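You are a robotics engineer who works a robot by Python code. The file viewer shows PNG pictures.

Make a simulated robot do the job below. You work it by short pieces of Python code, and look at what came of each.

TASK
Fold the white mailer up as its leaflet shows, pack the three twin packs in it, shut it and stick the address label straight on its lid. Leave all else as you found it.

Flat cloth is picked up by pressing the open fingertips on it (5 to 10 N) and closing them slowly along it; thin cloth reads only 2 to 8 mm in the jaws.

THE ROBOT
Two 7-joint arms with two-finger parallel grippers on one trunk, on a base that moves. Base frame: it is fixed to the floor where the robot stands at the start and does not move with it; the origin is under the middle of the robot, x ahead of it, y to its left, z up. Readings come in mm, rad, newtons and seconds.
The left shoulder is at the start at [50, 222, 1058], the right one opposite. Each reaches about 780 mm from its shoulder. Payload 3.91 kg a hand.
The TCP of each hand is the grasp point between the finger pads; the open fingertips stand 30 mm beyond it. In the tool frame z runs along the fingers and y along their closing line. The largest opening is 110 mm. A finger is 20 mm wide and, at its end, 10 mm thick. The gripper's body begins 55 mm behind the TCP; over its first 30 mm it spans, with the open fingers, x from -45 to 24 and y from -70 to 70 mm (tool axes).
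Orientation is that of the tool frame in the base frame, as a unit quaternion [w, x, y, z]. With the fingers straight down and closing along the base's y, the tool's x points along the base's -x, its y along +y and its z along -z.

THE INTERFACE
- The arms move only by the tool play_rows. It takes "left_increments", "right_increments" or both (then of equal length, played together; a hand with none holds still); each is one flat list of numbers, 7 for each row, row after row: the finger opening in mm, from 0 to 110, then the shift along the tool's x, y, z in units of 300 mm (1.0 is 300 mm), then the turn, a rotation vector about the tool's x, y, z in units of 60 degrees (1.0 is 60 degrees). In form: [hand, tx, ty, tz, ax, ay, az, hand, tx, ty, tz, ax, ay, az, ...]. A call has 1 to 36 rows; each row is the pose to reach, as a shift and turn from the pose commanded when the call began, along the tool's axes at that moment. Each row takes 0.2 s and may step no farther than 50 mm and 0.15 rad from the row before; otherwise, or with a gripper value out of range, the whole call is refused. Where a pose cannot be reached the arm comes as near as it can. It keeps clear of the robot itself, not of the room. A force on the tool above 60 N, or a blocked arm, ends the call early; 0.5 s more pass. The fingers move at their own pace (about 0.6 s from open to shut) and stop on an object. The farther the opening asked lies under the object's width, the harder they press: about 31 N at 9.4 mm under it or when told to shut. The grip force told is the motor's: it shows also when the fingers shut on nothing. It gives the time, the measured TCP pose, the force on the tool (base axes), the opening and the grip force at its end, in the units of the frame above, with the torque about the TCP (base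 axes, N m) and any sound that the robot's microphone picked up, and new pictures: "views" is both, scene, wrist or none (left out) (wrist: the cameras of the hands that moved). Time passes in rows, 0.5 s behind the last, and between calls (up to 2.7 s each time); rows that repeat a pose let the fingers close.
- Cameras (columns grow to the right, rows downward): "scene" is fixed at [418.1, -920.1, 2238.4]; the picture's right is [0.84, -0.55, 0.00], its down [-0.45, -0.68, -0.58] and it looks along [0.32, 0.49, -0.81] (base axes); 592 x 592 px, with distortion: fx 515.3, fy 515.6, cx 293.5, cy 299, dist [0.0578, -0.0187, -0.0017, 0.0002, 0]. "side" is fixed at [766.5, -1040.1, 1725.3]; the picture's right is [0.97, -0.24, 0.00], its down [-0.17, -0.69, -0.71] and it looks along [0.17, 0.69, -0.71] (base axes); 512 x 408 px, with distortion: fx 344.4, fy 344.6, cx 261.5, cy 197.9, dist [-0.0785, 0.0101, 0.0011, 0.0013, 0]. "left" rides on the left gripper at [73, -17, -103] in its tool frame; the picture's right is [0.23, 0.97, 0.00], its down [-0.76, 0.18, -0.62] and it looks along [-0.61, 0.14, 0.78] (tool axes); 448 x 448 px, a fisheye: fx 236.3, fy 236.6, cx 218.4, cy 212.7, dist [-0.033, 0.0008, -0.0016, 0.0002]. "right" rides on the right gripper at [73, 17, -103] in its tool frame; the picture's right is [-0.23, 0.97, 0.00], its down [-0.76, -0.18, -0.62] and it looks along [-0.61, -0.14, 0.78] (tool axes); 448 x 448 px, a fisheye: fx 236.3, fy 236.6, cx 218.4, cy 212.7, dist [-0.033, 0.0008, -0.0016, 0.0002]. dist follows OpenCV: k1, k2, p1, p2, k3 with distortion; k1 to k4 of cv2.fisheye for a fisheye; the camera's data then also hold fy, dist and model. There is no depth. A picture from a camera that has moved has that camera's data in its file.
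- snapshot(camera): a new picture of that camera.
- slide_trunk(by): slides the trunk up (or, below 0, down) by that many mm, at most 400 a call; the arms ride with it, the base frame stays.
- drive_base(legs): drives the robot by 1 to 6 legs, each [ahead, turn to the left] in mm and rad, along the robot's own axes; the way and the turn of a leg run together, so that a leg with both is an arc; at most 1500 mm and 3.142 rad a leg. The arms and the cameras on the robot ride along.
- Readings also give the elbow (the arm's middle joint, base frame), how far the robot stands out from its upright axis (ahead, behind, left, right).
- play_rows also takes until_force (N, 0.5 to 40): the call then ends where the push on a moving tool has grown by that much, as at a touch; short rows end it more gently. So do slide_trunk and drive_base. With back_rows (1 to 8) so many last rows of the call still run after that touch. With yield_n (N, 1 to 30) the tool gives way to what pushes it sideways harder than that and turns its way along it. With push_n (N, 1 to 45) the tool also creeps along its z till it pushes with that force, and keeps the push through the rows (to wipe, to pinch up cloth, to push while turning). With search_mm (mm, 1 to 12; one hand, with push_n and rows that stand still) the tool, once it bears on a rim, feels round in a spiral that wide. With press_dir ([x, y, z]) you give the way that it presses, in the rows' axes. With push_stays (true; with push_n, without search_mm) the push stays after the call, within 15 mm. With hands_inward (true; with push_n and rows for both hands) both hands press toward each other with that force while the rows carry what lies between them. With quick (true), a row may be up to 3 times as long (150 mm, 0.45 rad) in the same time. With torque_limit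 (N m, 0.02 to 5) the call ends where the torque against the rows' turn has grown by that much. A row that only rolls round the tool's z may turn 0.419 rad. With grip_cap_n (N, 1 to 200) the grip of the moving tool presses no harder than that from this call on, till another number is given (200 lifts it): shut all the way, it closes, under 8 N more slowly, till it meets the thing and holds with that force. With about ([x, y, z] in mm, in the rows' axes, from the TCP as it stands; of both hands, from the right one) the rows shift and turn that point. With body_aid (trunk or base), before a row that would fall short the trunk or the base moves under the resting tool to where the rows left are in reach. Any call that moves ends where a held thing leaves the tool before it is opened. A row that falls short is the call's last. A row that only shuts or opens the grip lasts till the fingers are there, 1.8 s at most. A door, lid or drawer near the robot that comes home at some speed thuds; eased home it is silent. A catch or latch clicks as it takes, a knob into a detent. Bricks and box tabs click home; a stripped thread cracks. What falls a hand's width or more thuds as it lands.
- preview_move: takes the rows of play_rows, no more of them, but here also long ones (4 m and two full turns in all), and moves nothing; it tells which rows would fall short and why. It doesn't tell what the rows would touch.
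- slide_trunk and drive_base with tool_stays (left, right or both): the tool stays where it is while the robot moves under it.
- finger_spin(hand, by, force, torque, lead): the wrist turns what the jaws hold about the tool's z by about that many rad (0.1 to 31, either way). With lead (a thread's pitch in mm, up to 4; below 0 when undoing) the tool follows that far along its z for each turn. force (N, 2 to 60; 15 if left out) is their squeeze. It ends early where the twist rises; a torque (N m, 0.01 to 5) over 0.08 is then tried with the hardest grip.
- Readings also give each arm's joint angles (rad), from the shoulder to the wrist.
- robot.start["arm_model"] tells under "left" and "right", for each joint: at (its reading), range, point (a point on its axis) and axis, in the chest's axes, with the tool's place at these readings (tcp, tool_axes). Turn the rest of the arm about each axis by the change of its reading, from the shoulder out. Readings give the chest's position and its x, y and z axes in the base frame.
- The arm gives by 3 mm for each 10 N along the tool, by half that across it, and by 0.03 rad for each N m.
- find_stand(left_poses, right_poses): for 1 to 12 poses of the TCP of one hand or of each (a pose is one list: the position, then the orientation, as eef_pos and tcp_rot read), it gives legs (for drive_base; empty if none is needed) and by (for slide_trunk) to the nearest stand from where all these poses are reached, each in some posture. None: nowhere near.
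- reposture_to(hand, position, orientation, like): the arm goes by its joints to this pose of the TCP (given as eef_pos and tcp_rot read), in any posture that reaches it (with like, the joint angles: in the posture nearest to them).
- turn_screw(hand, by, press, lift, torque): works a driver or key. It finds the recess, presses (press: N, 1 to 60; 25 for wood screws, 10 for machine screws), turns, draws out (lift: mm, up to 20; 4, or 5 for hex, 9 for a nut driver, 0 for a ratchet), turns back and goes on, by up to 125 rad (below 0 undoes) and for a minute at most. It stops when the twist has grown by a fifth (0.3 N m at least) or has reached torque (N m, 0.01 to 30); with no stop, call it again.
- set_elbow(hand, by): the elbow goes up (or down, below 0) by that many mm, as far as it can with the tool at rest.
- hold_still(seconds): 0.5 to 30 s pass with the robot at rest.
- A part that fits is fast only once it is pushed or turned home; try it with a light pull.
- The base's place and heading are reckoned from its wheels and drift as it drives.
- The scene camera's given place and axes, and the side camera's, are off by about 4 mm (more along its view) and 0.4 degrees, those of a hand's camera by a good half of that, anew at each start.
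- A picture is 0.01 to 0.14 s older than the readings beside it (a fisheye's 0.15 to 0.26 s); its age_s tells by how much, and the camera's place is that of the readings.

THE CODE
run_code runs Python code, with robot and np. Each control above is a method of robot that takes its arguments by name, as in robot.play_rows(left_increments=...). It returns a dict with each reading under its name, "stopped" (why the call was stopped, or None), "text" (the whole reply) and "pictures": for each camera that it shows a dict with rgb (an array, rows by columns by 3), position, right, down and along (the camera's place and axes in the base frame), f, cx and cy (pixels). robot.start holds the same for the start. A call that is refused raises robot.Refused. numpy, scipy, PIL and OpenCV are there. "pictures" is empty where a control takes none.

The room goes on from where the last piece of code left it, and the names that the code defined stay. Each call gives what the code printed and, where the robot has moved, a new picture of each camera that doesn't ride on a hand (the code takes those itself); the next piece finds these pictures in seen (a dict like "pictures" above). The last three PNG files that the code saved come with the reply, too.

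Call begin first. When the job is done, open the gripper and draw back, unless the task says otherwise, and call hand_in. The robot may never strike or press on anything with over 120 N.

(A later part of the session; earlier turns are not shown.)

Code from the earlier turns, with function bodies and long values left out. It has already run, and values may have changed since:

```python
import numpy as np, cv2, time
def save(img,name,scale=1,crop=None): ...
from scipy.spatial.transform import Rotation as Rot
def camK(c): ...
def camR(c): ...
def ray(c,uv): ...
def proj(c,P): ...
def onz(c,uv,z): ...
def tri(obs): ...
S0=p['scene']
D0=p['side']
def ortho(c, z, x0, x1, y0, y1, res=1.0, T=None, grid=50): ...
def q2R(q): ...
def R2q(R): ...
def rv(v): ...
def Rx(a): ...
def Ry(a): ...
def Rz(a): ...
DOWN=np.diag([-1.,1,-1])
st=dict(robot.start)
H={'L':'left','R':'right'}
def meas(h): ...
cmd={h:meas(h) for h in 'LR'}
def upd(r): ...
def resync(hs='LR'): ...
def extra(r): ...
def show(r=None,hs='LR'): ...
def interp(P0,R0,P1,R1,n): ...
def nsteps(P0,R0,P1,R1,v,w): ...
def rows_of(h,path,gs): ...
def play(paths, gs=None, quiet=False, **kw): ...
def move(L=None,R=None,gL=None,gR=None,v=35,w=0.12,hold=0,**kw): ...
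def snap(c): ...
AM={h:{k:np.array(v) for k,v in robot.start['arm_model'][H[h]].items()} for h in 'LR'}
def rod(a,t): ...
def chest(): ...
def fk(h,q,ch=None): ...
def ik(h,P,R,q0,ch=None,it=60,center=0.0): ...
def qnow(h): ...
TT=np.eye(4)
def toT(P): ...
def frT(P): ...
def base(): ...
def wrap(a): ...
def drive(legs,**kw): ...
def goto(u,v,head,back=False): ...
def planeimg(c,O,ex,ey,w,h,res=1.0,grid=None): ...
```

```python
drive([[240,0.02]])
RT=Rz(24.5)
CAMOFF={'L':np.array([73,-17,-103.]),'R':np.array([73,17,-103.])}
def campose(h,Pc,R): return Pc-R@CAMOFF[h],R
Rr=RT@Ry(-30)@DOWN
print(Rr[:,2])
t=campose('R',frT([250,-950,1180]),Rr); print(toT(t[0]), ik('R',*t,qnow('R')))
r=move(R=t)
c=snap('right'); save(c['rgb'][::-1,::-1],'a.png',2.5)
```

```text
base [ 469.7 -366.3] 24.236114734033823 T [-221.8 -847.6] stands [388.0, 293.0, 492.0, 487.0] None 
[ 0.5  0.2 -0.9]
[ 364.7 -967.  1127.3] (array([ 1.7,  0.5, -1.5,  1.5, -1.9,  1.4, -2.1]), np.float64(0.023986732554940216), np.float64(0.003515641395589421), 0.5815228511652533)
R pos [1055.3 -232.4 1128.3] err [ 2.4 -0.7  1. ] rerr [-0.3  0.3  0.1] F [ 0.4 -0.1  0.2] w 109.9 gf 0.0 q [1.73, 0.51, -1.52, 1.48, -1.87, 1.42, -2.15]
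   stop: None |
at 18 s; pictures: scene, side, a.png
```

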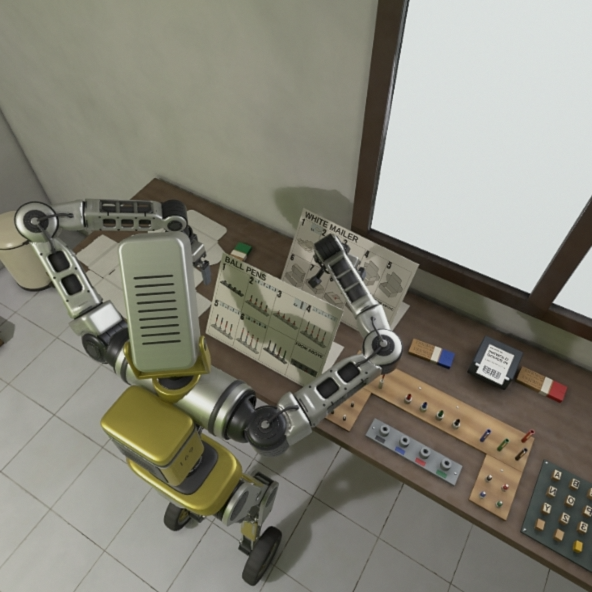

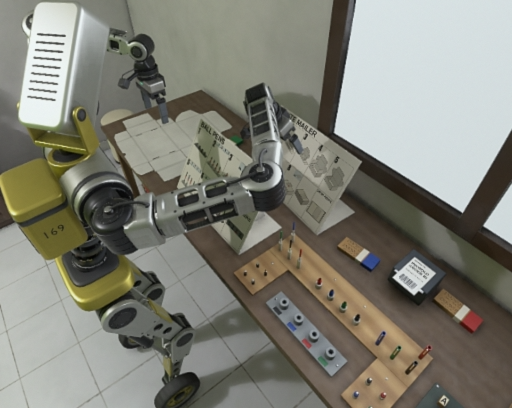

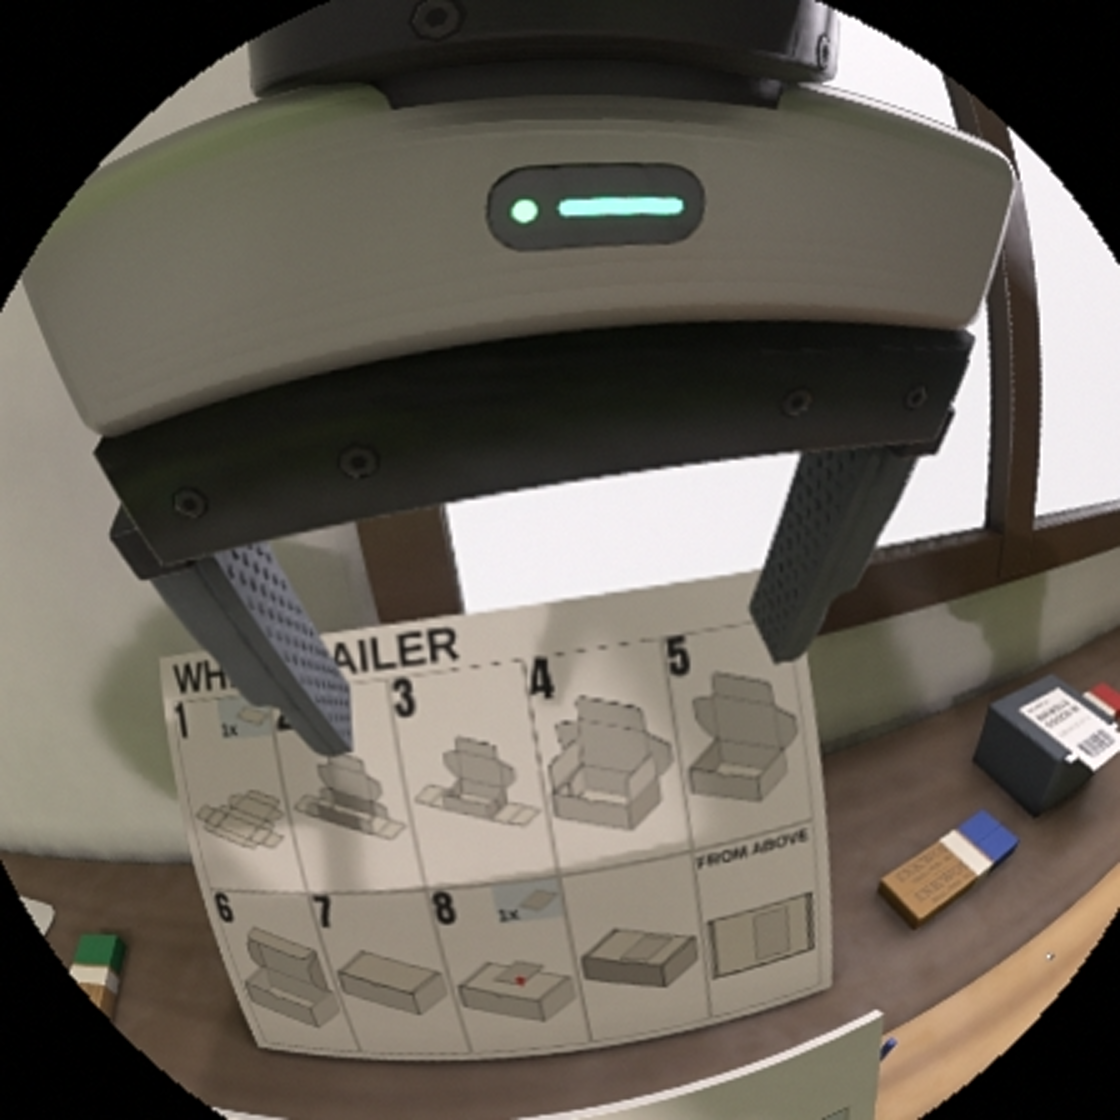

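```python
def unf(x,y,s=2.5): return (447-((x+.5)/s-.5),447-((y+.5)/s-.5))
cA=c
TL,e1=tri([(cA,unf(160,658)),(S0,(303,208)),(D0,(282,105))])
BR,e2=tri([(cA,unf(831,986)),(S0,(382,344)),(D0,(316,233))])
print(toT(TL),e1,toT(BR),e2)
print(toT(onz(cA,unf(258,1047),BR[2])))
print(tri([(cA,unf(879,1012)),(S0,(344,310)),(D0,(274,178))]))
```

```text
[ 545.2 -727.  1060. ] [8.846871707210642, 4.474644344583248, 1.4967026066088747] [  382.7 -1115.4   802.7] [5.166688870339509, 3.657203860129758, 1.6561272741102655]
[ 426.5 -715.1  802.7]
(array([ 991. , -311.1, 1047. ]), [19.11155318974434, 3.356579361347501, 2.315208931307107])
at 18 s; pictures: none, as the robot has not moved
```

```python
views=[cA]
for v in (-830,-1060):
    move(R=campose('R',frT([290,v,1170]),Rr),quiet=True,hold=1); views.append(snap('right'))
save(views[1]['rgb'][::-1,::-1],'a.png',2.5);save(views[2]['rgb'][::-1,::-1],'b.png',2.5)
def automatch(c1,c2,mask=None):
    s=cv2.SIFT_create(contrastThreshold=0.01)
    g=[cv2.resize(cv2.cvtColor(c['rgb'],cv2.COLOR_RGB2GRAY),None,fx=2,fy=2,interpolation=cv2.INTER_CUBIC) for c in(c1,c2)]
    (k1,d1),(k2,d2)=[s.detectAndCompute(x,None) for x in g]
    out=[]
    for m,n in cv2.BFMatcher().knnMatch(d1,d2,k=2):
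        if m.distance<0.75*n.distance:
            a=(np.array(k1[m.queryIdx].pt)+.5)/2-.5;b=(np.array(k2[m.trainIdx].pt)+.5)/2-.5
            if np.linalg.norm(a-b)<3: continue
            P,e=tri([(c1,a),(c2,b)])
            if max(e)<1.5: out.append(P)
    return np.array(out)
pts=np.vstack([automatch(views[0],views[1]),automatch(views[0],views[2])]); pt=toT(pts)
m=(pt[:,0]>380)&(pt[:,0]<580)&(pt[:,1]>-1130)&(pt[:,1]<-700)&(pt[:,2]>830)
Q=pt[m]
for i in range(3):
    co=np.linalg.lstsq(np.c_[Q[:,1]+900,Q[:,2]-930,np.ones(len(Q))],Q[:,0],rcond=None)[0]; res=np.c_[Q[:,1]+900,Q[:,2]-930,np.ones(len(Q))]@co-Q[:,0]; Q=Q[np.abs(res)<2.5*res.std()]
print(len(Q),np.round(co,3).tolist(),res.std())
```

```text
482 [0.087, 0.577, 498.264] 2.3192404638875943
at 21 s; pictures: scene, side, a.png, b.png
```

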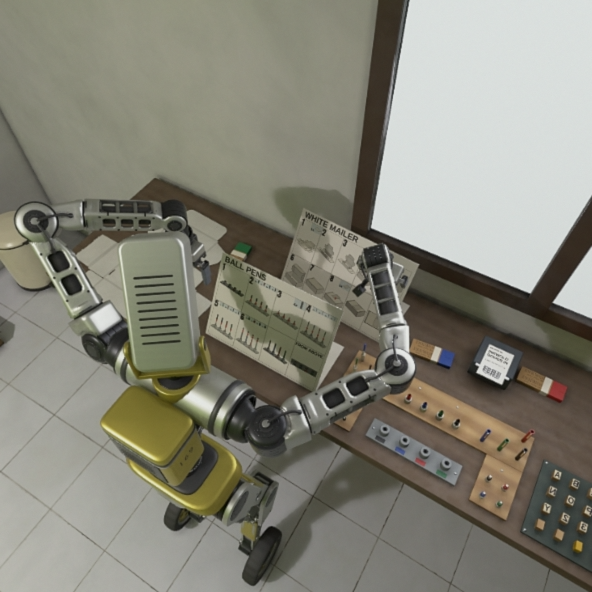

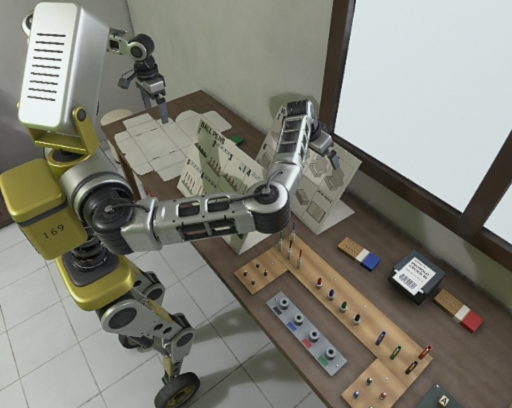

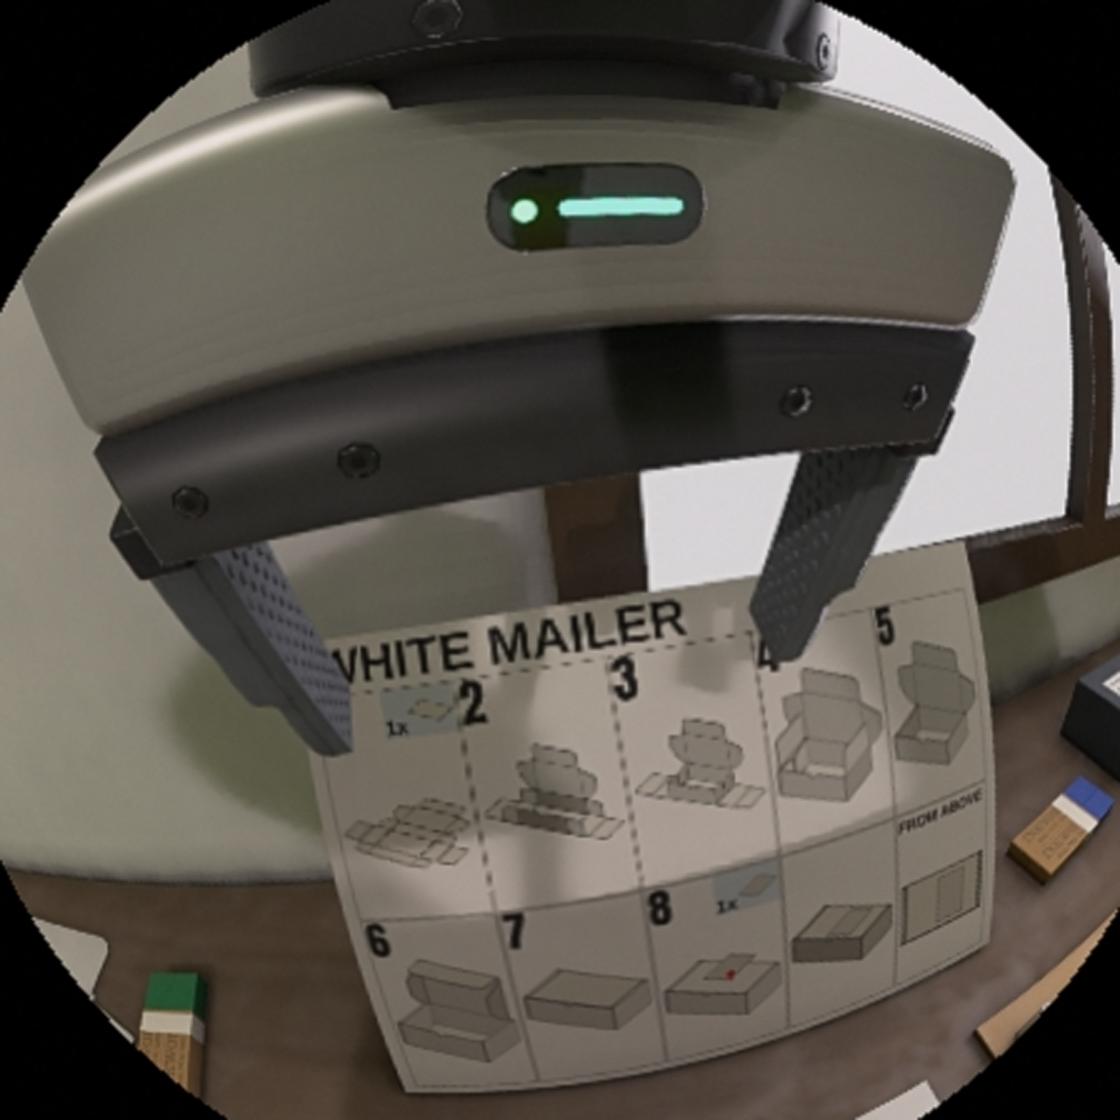

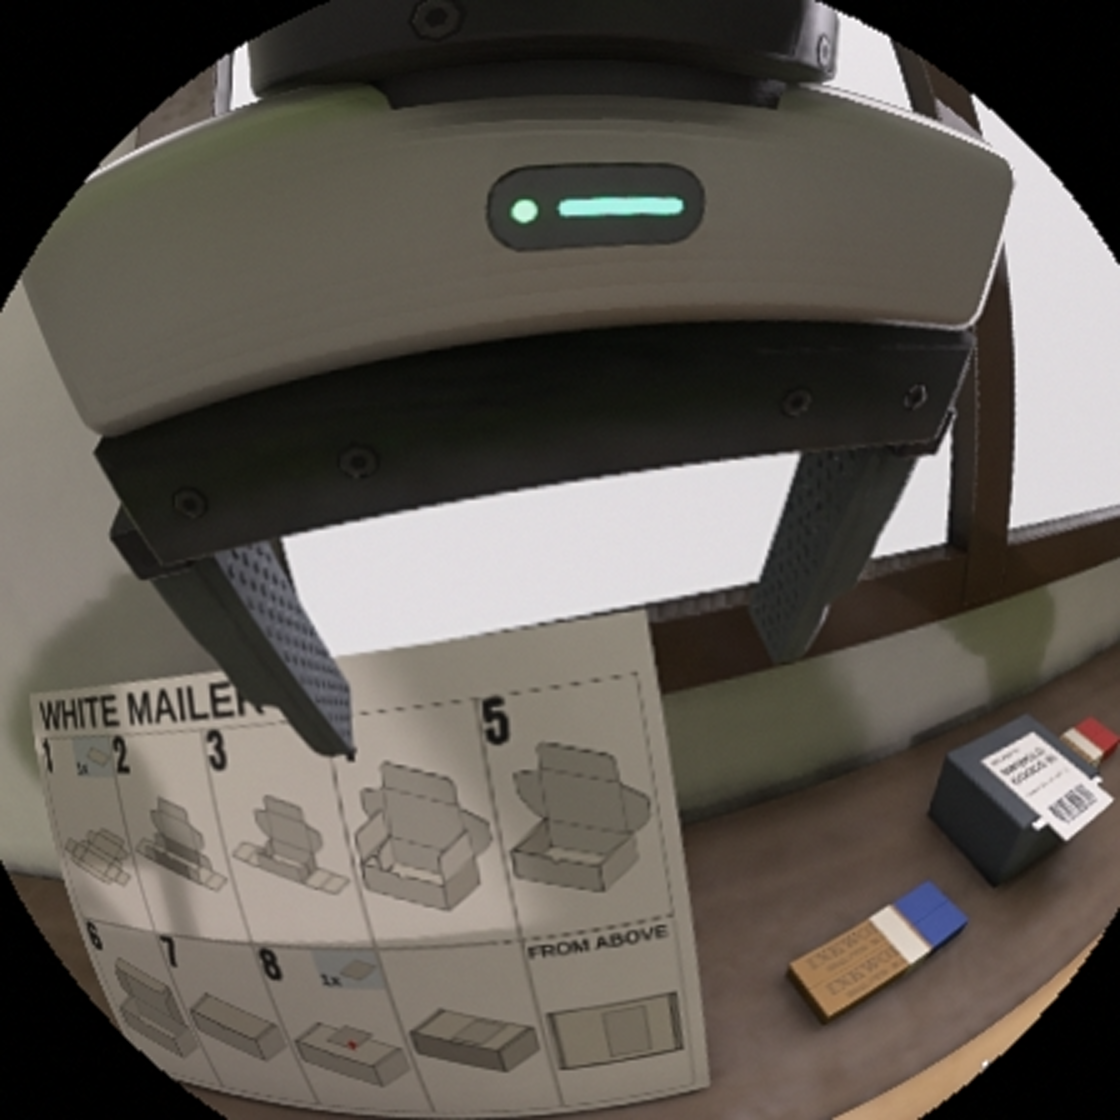

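```python
move(R=campose('R',frT([260,-1000,1170]),Rr),quiet=True)
drive([[40,0]])
Rr=RT@Rz(-5)@Ry(-38)@DOWN
nL=np.array([-1,0.087,0.577]);nL/=np.linalg.norm(nL)
def dleaf(Pt): return (Pt-np.array([498.3,-900,930]))@nL
lv=[]
for v in (-1060,-960,-860,-790):
    t=campose('R',frT([372+0.087*(v+900),v,1095]),Rr)
    tips=[dleaf(toT(t[0]+Rr@[0,s,30])) for s in(-65,65)]
    q,e,ea,mg=ik('R',*t,qnow('R')); print(v,np.array(tips),e,ea,mg)
```

```text
base [ 509.6 -345.8] 24.579889411112315 T [-177.  -845.5] stands [616.0, 293.0, 492.0, 442.0] None 
-1060 [40.7 40.6] 0.0022337601429077074 0.0005653343084458289 0.7104637765625514
-960 [40.7 40.6] 0.003335990892731031 0.0007322337012483812 0.7726887042996737
-860 [40.7 40.6] 0.003997797585530248 0.0009116614541057664 0.4938274328053573
-790 [40.7 40.6] 0.13222513561472654 0.013753369529919362 0.18809377935061258
at 23 s; pictures: scene, side
```

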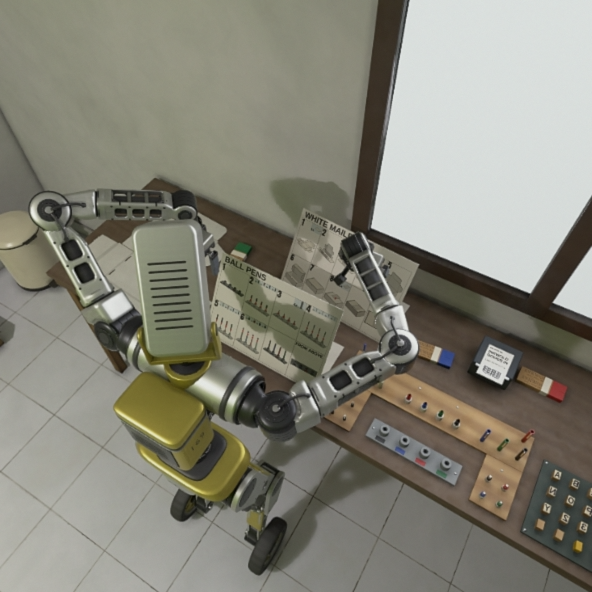

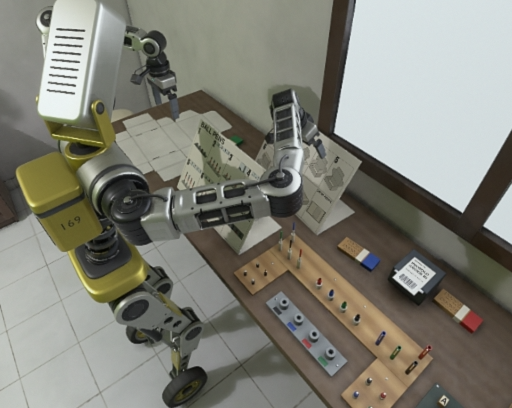

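```python
def snapavg(cam,n=3):
    cs=[snap(cam) for i in range(n)]; c=dict(cs[-1]); c['rgb']=np.mean([x['rgb'] for x in cs],0).round().astype(np.uint8); return c
for v in (-1060,-960,-860,-800):
    move(R=campose('R',frT([378+0.087*(v+900),v,1095]),Rr),quiet=True,hold=2,v=25); lv.append(snapavg('right'))
ex=np.array([-0.087,-1,0]);ex/=np.linalg.norm(ex); ey=np.cross(ex,nL); ey*=-np.sign(ey[2])
def leafimg(c,v0,w,z0=1050,h=270,res=0.2):
    O=frT([498.3+0.087*(v0+900)+0.577*(z0-930),v0,z0])
    im=planeimg(c,O,RT@ex,RT@ey,w,h,res).astype(float)
    lo,hi=np.percentile(im,[2,99]); return np.clip((im-lo)/(hi-lo)*255,0,255).astype(np.uint8)
save(leafimg(lv[3],-700,190),'a.png');save(leafimg(lv[1],-860,190),'b.png');save(leafimg(lv[0],-950,190),'c.png')
```

```text
at 29 s; pictures: scene, side, a.png, b.png, c.png
```

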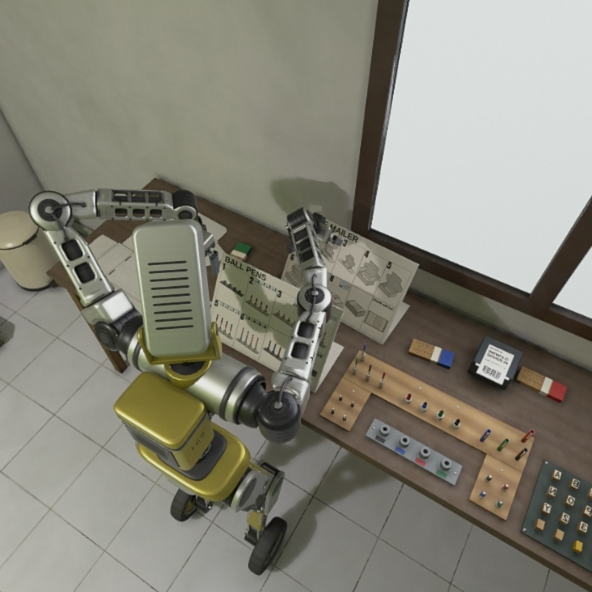

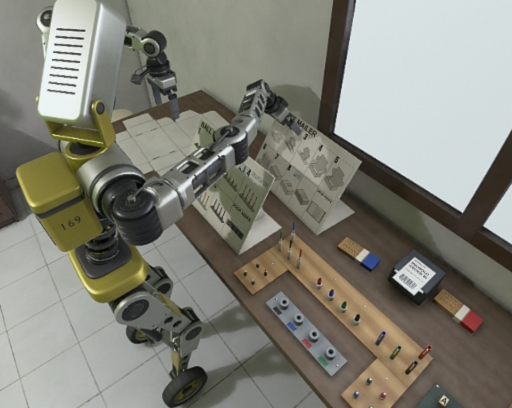

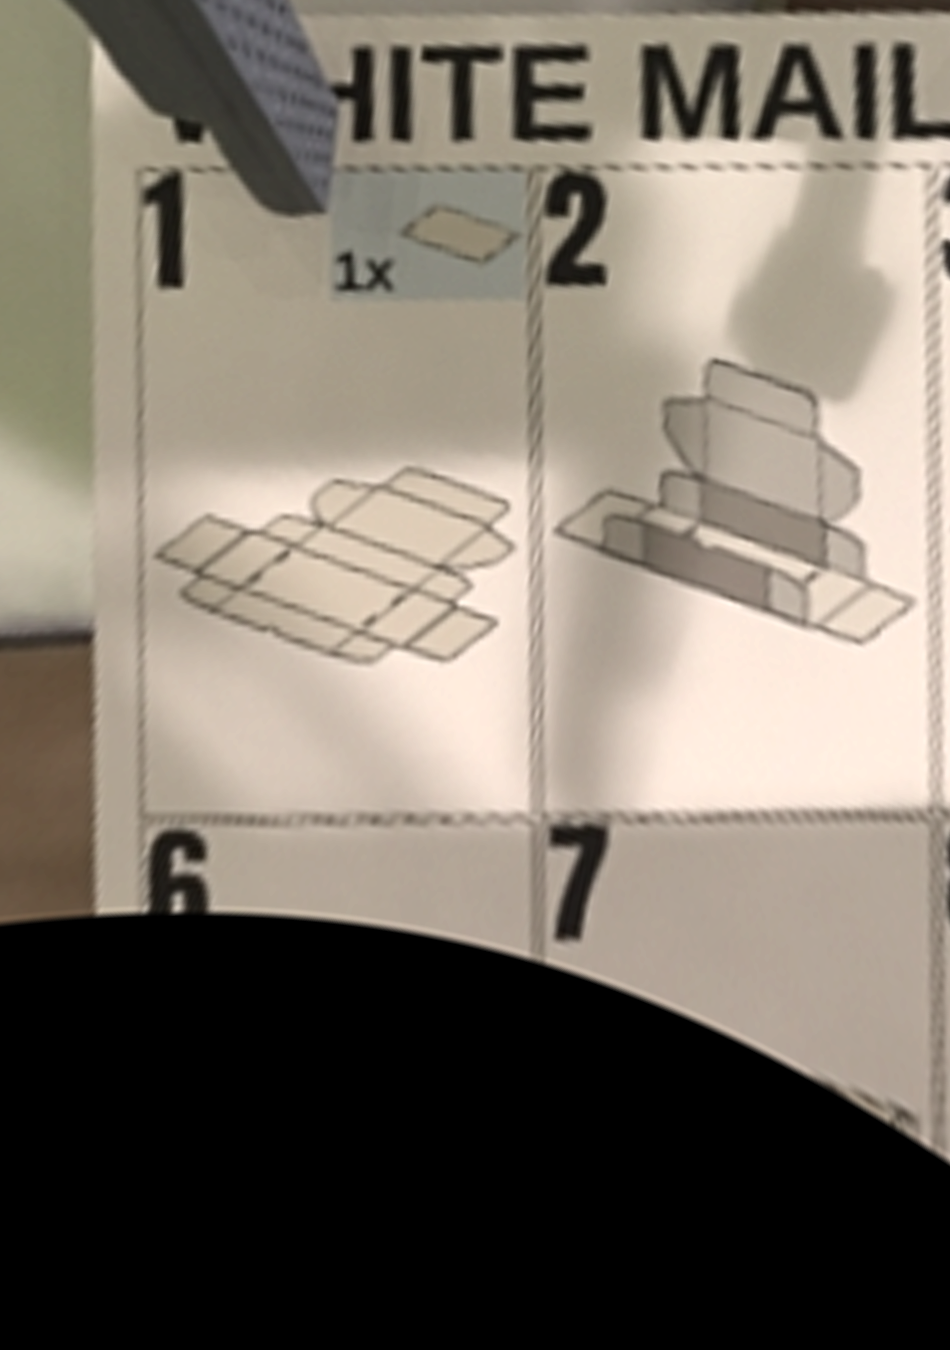

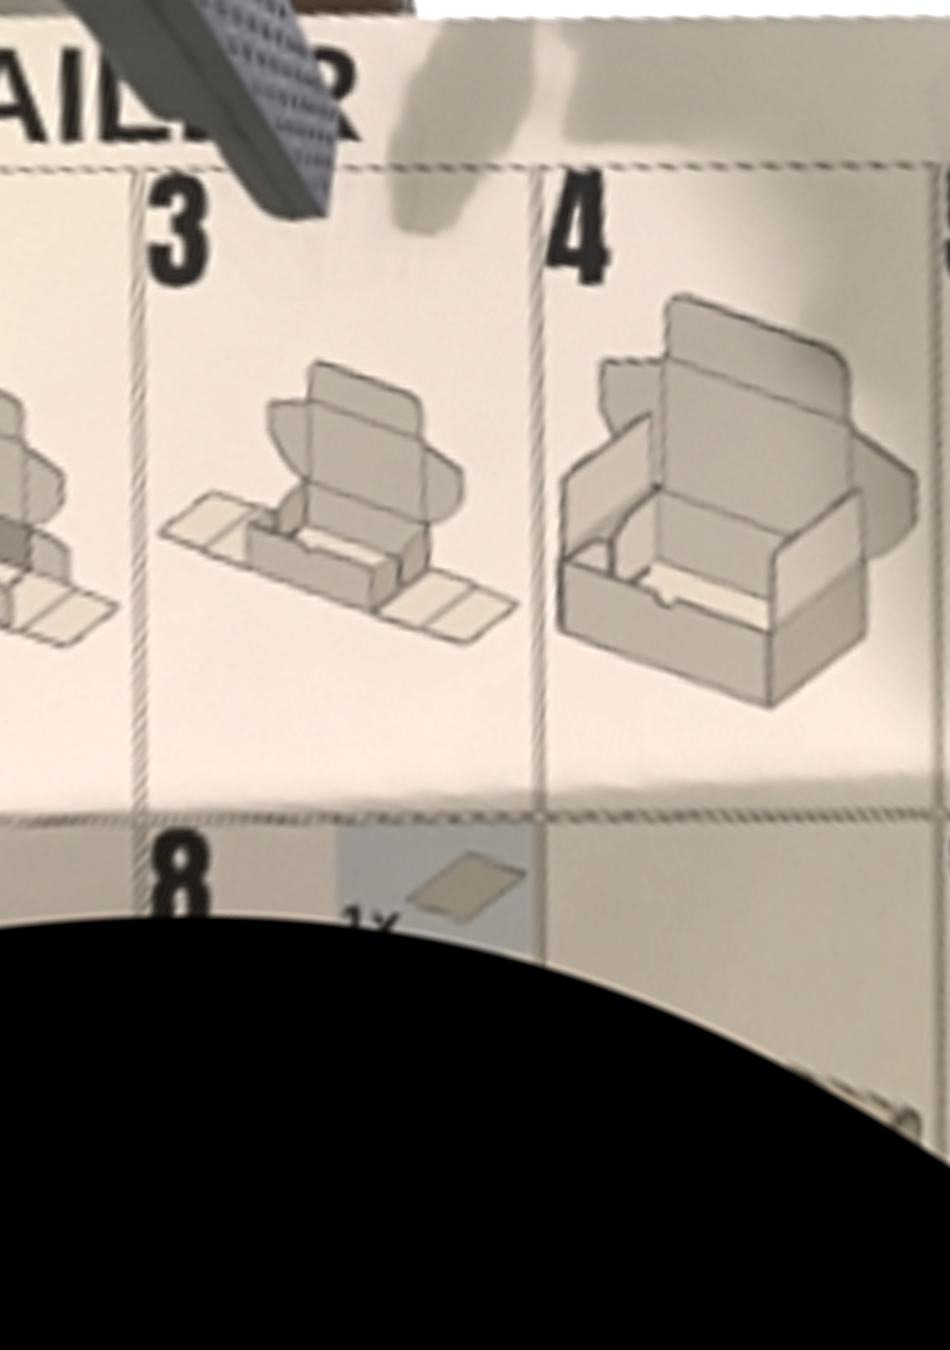

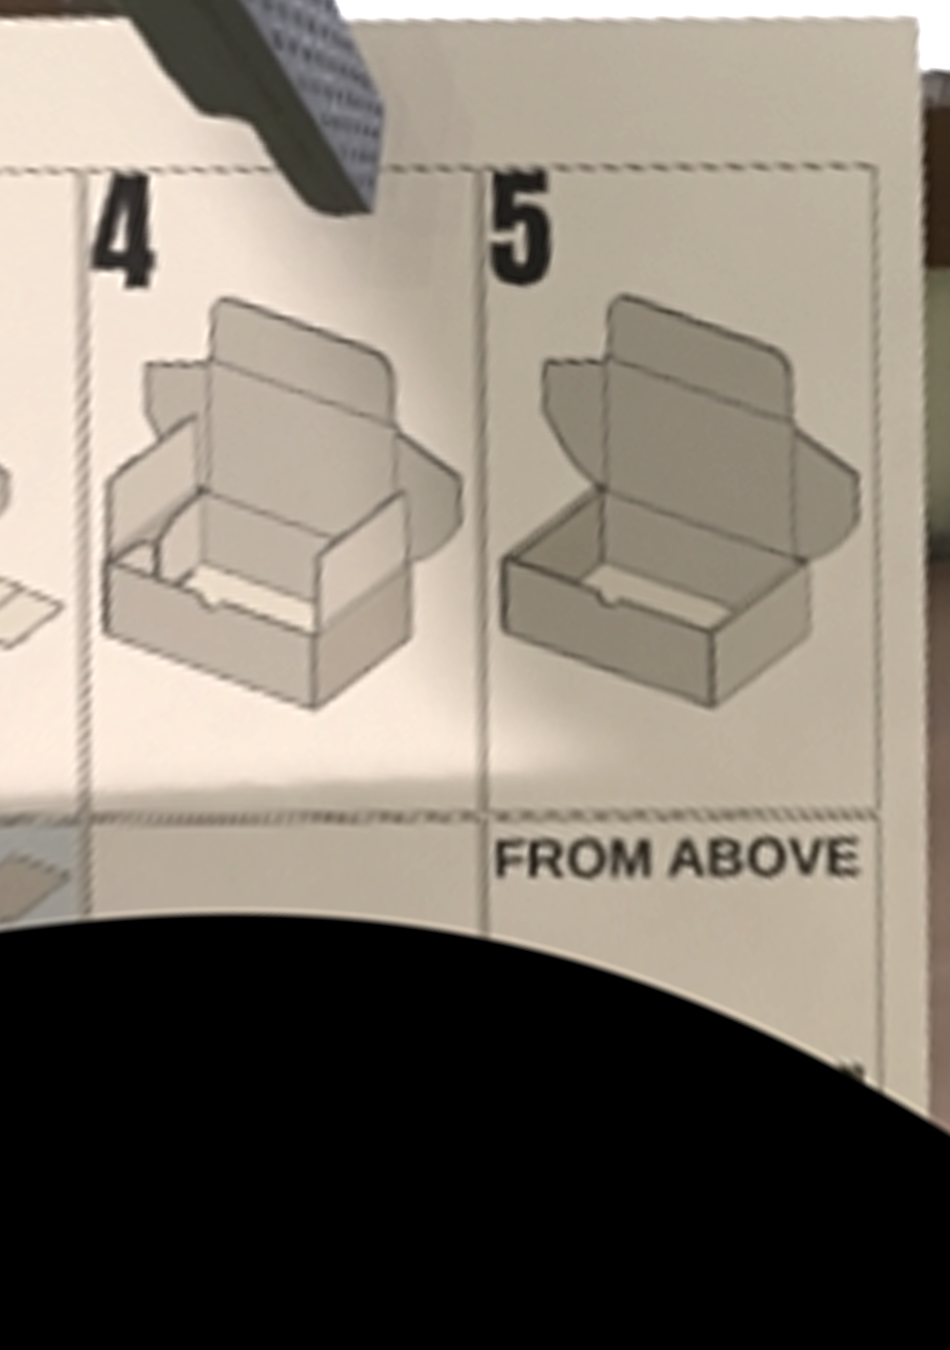

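```python
Rr2=RT@Rz(-5)@Ry(-22)@DOWN
lw=[]
for v in (-830,-930,-1040):
    t=campose('R',frT([362+0.087*(v+900),v,1070]),Rr2)
    tips=[dleaf(toT(t[0]+Rr2@[0,s,30])) for s in(-65,65)]
    q,e,ea,mg=ik('R',*t,qnow('R')); print(v,np.array(tips),e,ea,mg)
    if e<1 and min(tips)>25:
        move(R=t,quiet=True,hold=2,v=20); lw.append(snapavg('right'))
print(len(lw))
save(leafimg(lw[0],-710,240,z0=915,h=140),'a.png');save(leafimg(lw[-1],-900,240,z0=915,h=140),'b.png')
move(R=campose('R',frT([260,-1040,1190]),Rr2),quiet=True)
```

```text
-830 [37.8 37.8] 0.02956659075578914 0.005204522040063171 0.28220358152593134
-930 [37.8 37.8] 0.07162772445925107 0.00819539529646304 0.659061344660745
-1040 [37.8 37.8] 0.005357090278031777 0.0012025403490796218 0.5919564342148447
3
at 35 s; pictures: scene, side, a.png, b.png
```

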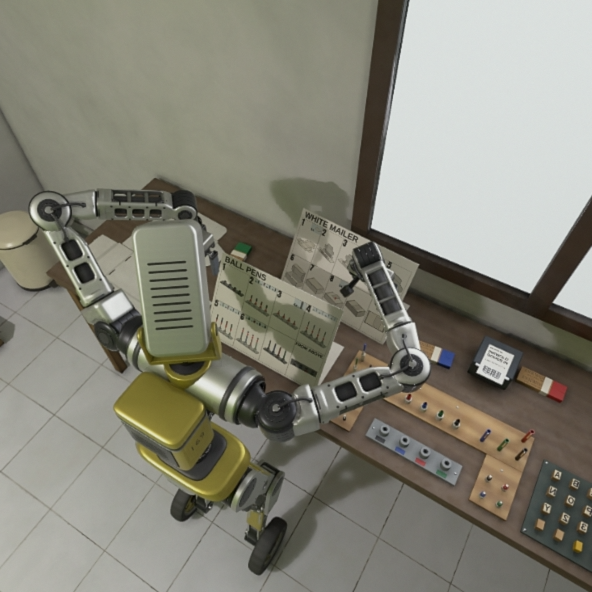

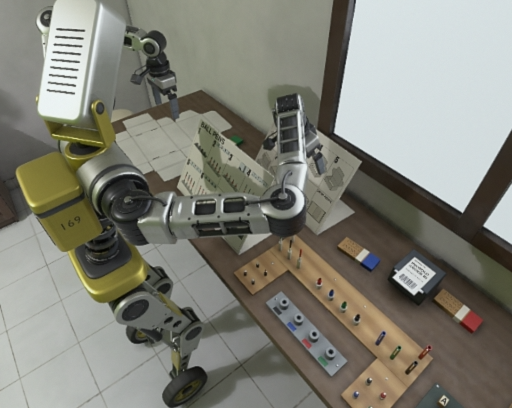

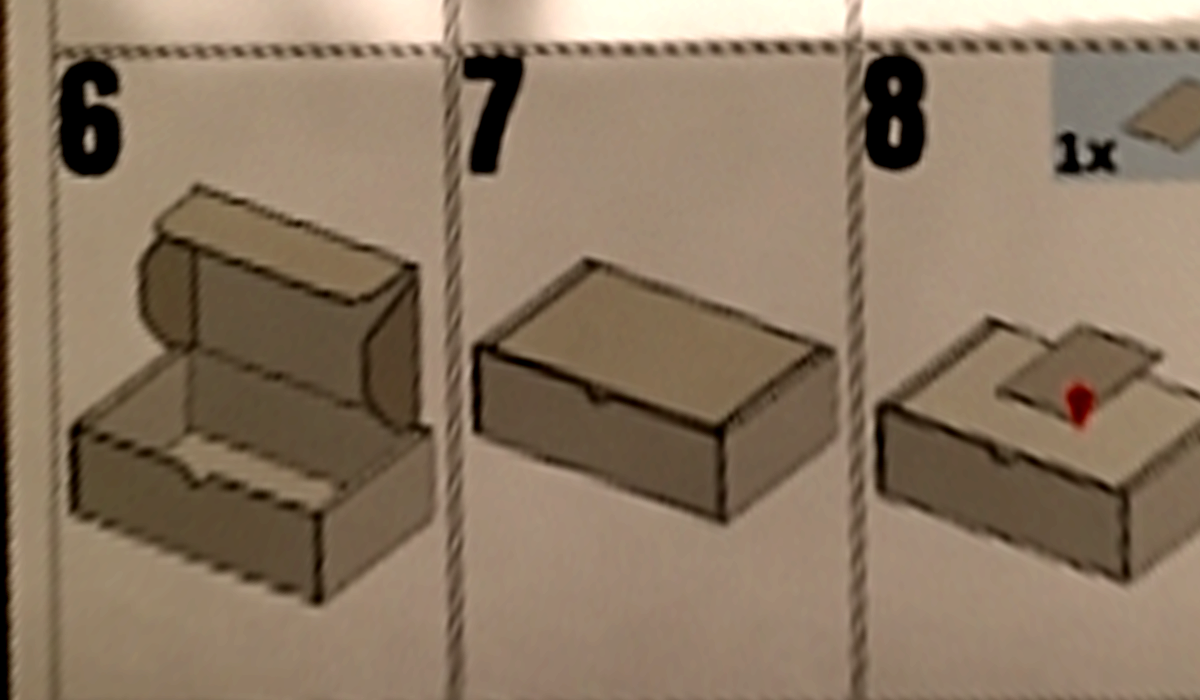

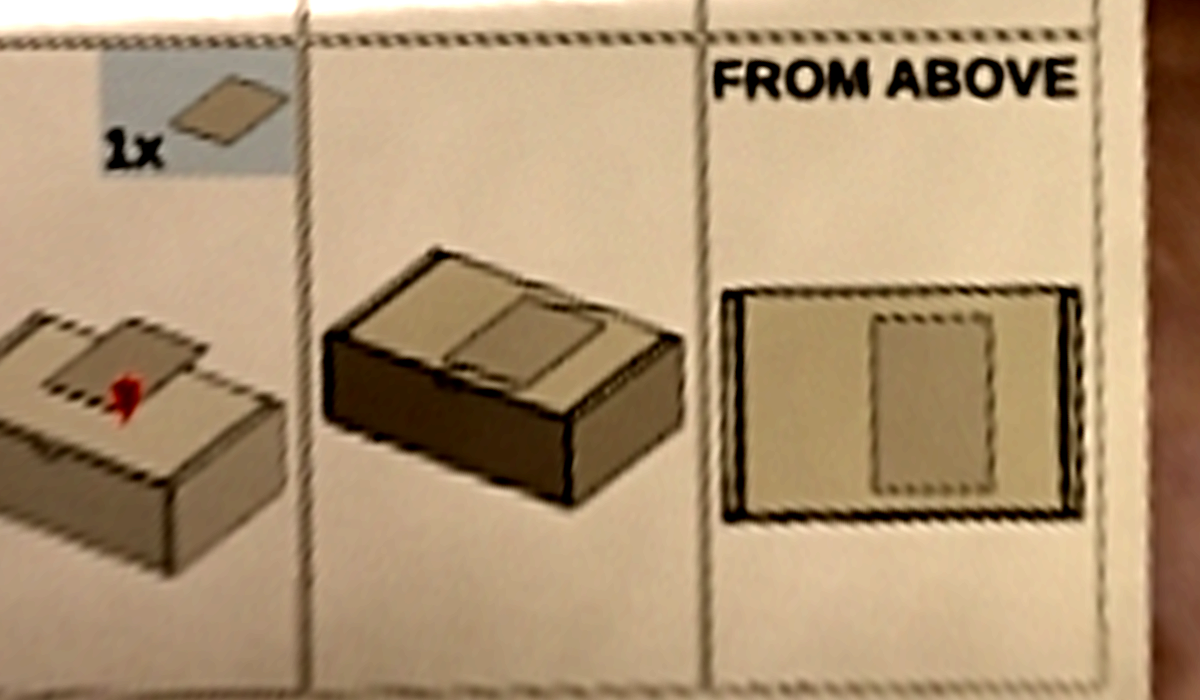

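```python
ob=[]
for Pc,R_ in (([230,-1200,1130],RT@Rz(-20)@Ry(-20)@DOWN),([230,-1350,1100],RT@Rz(-20)@Ry(-25)@DOWN)):
    t=campose('R',frT(Pc),R_); print(ik('R',*t,qnow('R'))[1:])
    move(R=t,quiet=True,hold=2); ob.append(snapavg('right'))
save(ob[0]['rgb'][::-1,::-1],'a.png',2.5);save(ob[1]['rgb'][::-1,::-1],'b.png',2.5)
pt=toT(automatch(*ob)); print(np.sort(pt[(pt[:,2]<960)&(pt[:,2]>760),2]))
```

```text
(np.float64(0.13456059272737042), np.float64(0.010513440469326327), 0.5836290536362962)
(np.float64(0.06231799419547886), np.float64(0.009198258967077662), 0.21923237032287402)
[775.  785.1 785.6 786.3 788.2 788.5 790.  793.4 793.5 795.1 795.1 795.2 795.7 796.9 797.2 797.3 797.5 797.6 799.  799.2 799.6 799.6 799.7 799.8 799.9 799.9
 800.  800.  800.2 800.3 800.5 800.6 800.7 800.7 800.7 800.7 800.7 800.8 800.9 800.9 800.9 801.  801.  801.  801.2 801.2 801.2 801.2 801.2 801.2 801.2 801.2
 801.5 801.5 802.  802.1 802.6 803.2 804.5 804.8 805.  806.3 807.4 809.4 811.  811.7 812.2 812.6 815.2 816.6 819.2 819.3 819.4 821.3 822.7 824.1 824.6 824.7
 824.7 825.4 825.5 825.5 826.3 827.2 828.5 828.7 829.  829.4 829.5 829.6 830.1 830.1 830.7 831.5 832.8 833.8 843.2 843.9 843.9 844.4 844.7 847.7 853.3 855.1
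 855.1 855.8 856.7 857.  858.2 859.5 859.9 860.3 862.7 862.7 865.  868.5 871.2 874.9 875.1 875.4 875.8 877.6 880.3 880.8 880.8 887.8 899.7 902.  904.3 905.7
 907.8 908.2 908.7 908.9 910.2 918.4 918.4 921.4 925.3 925.4]
at 38 s; pictures: scene, side, a.png, b.png
```

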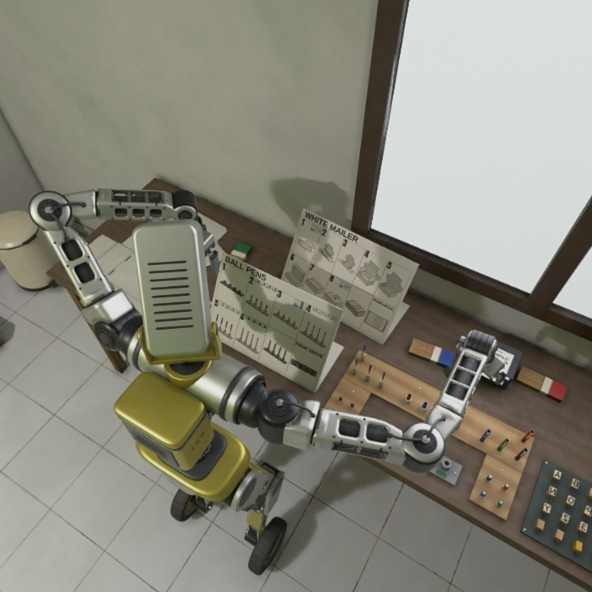

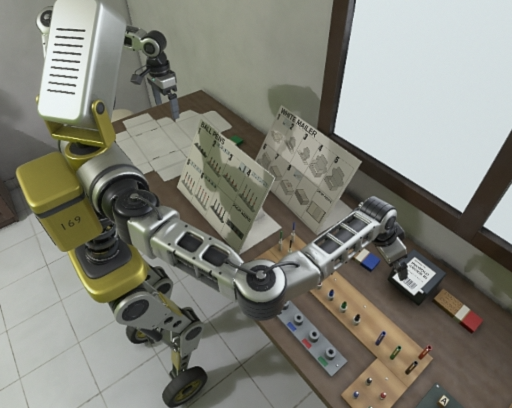

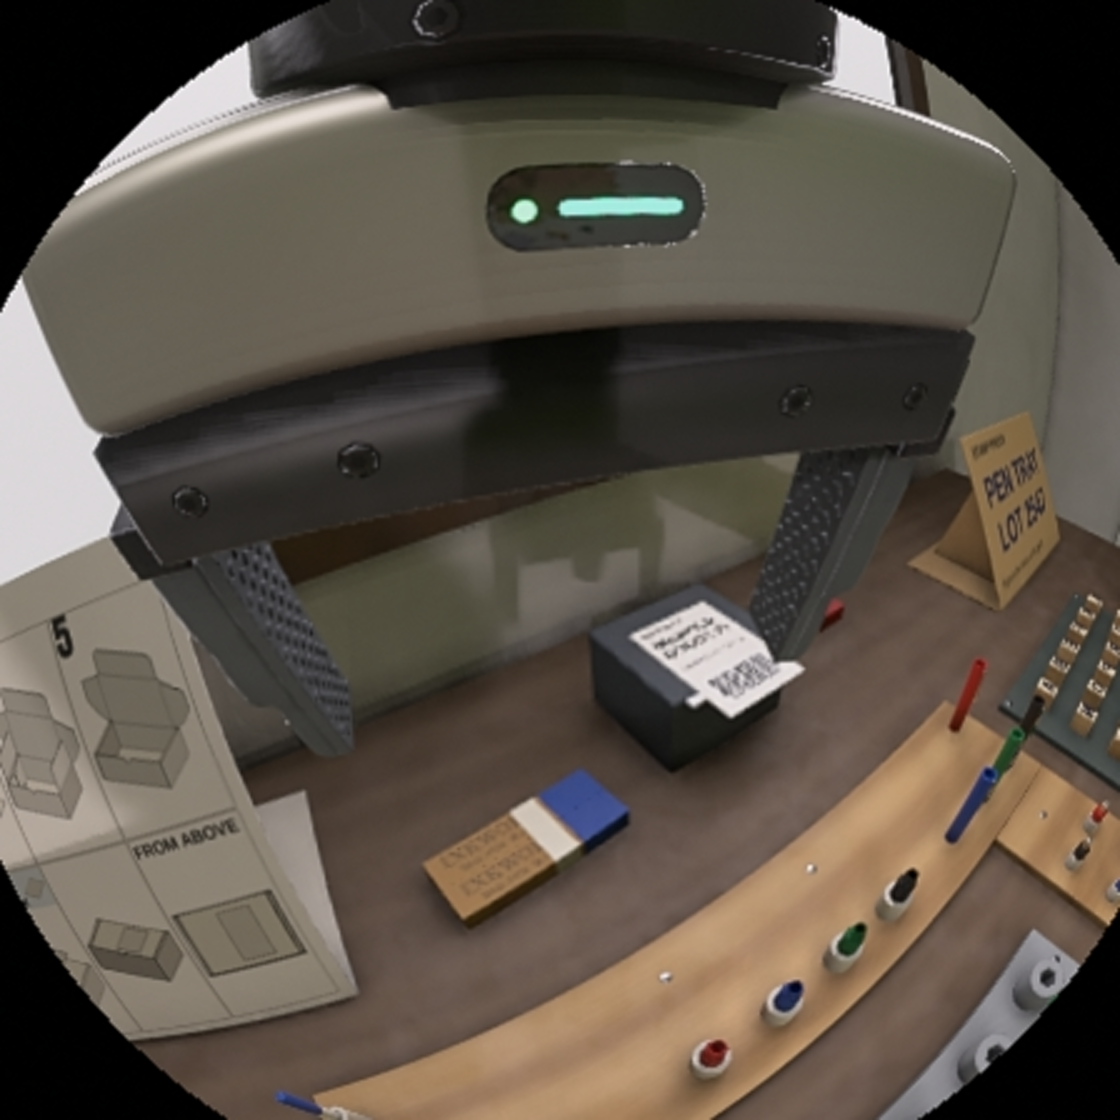

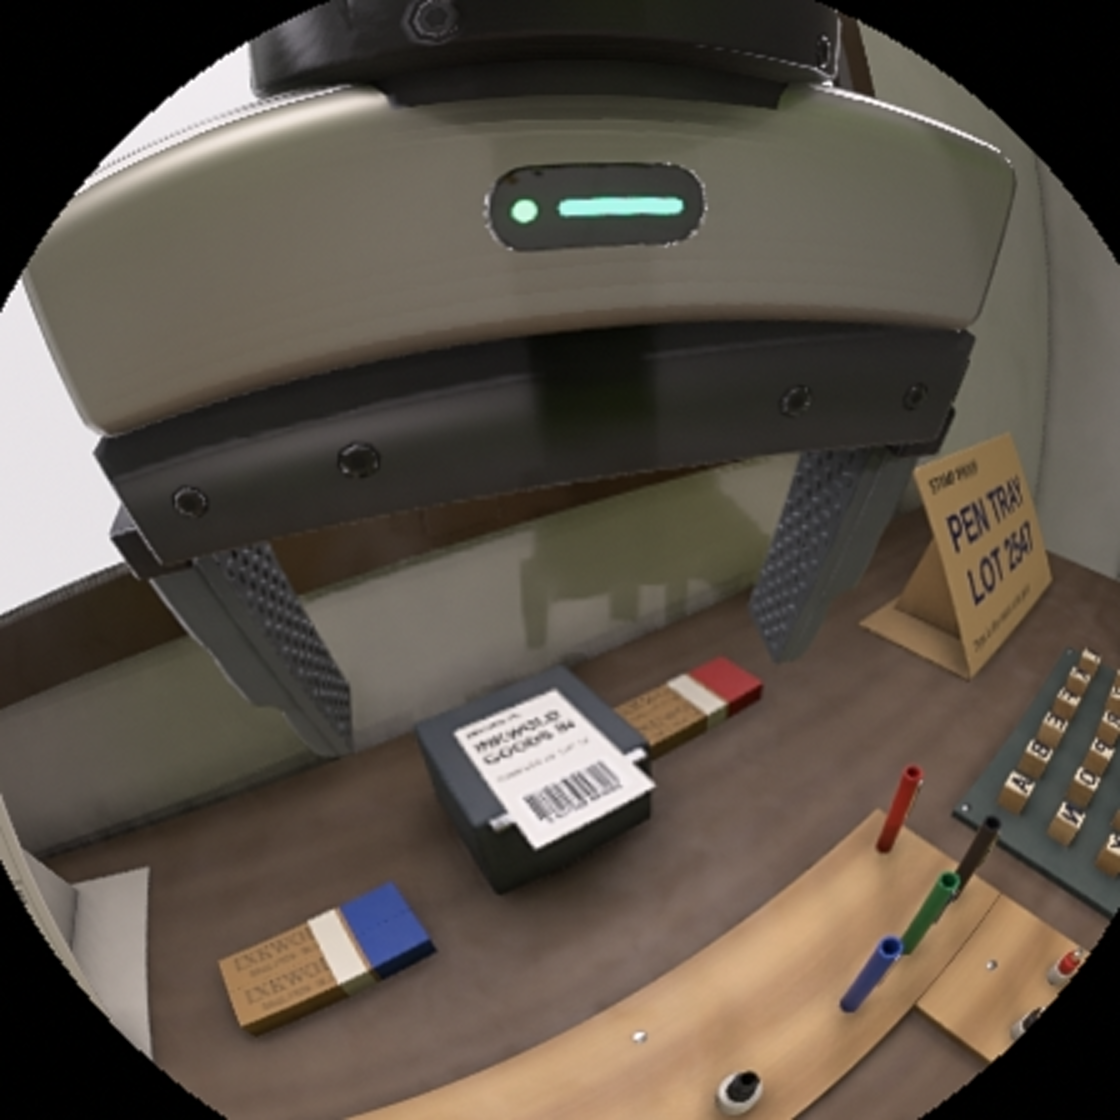

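```python
prs={'pk bl':((424,866),(218,962)),'pk fl':((465,918),(243,1027)),'pk fl bottom':((469,927),(253,1035)),'pk br':((581,769),(391,882)),'pk fr':((628,809),(432,937)),'pk fr bottom':((628,822),(436,950)),
'lab bl':((628,634),(454,732)),'lab br':((702,601),(557,689)),'lab fl':((731,718),(535,849)),'lab fr':((804,670),(654,788)),'holder bottom':((672,770),(500,893))}
for k,(a,b) in prs.items():
    P,e=tri([(ob[0],unf(*a)),(ob[1],unf(*b))]); print(k,toT(P),np.array(e))
save(ortho(S0,780,-80,680,-1000,80,0.8,T=TT,grid=50),'a.png')
```

```text
pk bl [  459.8 -1203.8   800.9] [0.1 0.1]
pk fl [  409.5 -1210.4   800. ] [0.5 0.6]
pk fl bottom [  409.3 -1209.9   787.5] [0.4 0.5]
pk br [  473.7 -1335.8   801.9] [0.3 0.3]
pk fr [  426.2 -1343.3   797.4] [0.5 0.6]
pk fr bottom [  423.6 -1341.3   786. ] [0.5 0.5]
lab bl [  522.4 -1415.2   857.6] [0.8 0.9]
lab br [  522.7 -1493.    855.9] [0.6 0.6]
lab fl [  406.4 -1411.8   860.2] [0.2 0.2]
lab fr [  404.3 -1484.6   861.6] [0.5 0.7]
holder bottom [  440.6 -1394.3   789. ] [0.5 0.6]
at 38 s; pictures: a.png
```

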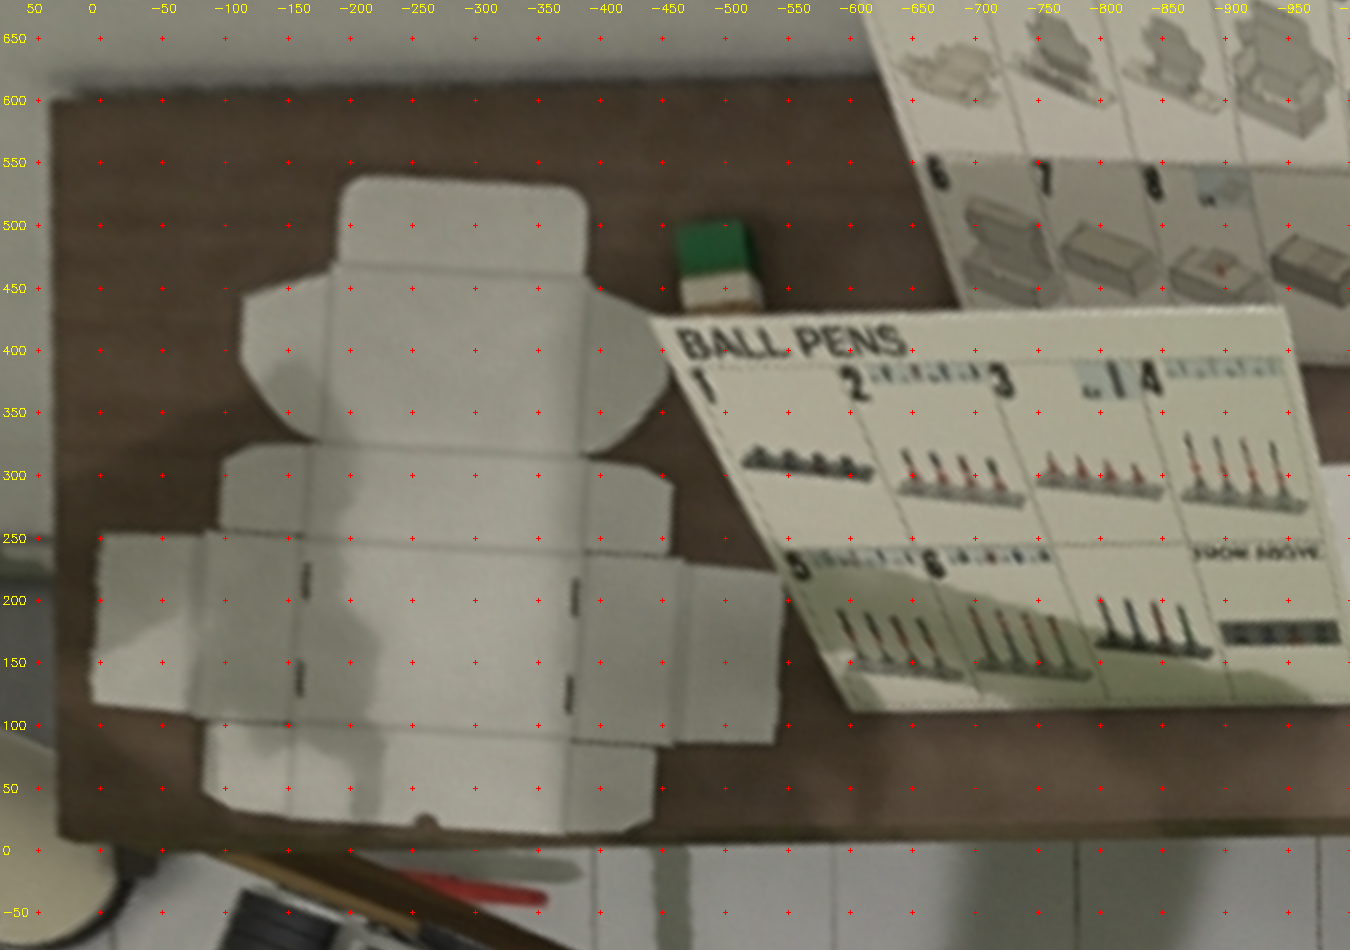

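```python
def rob(P):
    b=base(); return Rz(np.degrees(b[2]))@np.array(P,float)+[b[0],b[1],0]
def robR(): return Rz(np.degrees(base()[2]))
move(R=(cmd['R'][0]+[0,0,130],None),quiet=True)
move(R=(rob([340,-200,1170]),robR()@DOWN))
drive([[-230,0]])
goto(-400,-245,21.5)
```

```text
R pos [ 901.1 -385.2 1170.1] err [-1.1  0.9  0.1] rerr [-0.1 -0.1 -0.3] F [-0.9  0.2  0.1] w 109.9 gf 0.0 q [1.85, 0.93, -1.34, 2.09, -1.19, 1.87, -1.9]
   stop: None | 
base [ 303.9 -442.6] 24.350706293059986 T [-404.3 -848.3] stands [387.0, 293.0, 492.0, 514.0] None 
base [ 74.4 118.5] 21.94428355351053 T [-380.4 -242.6] stands [388.0, 293.0, 492.0, 513.0] None
at 56 s; pictures: scene, side
```

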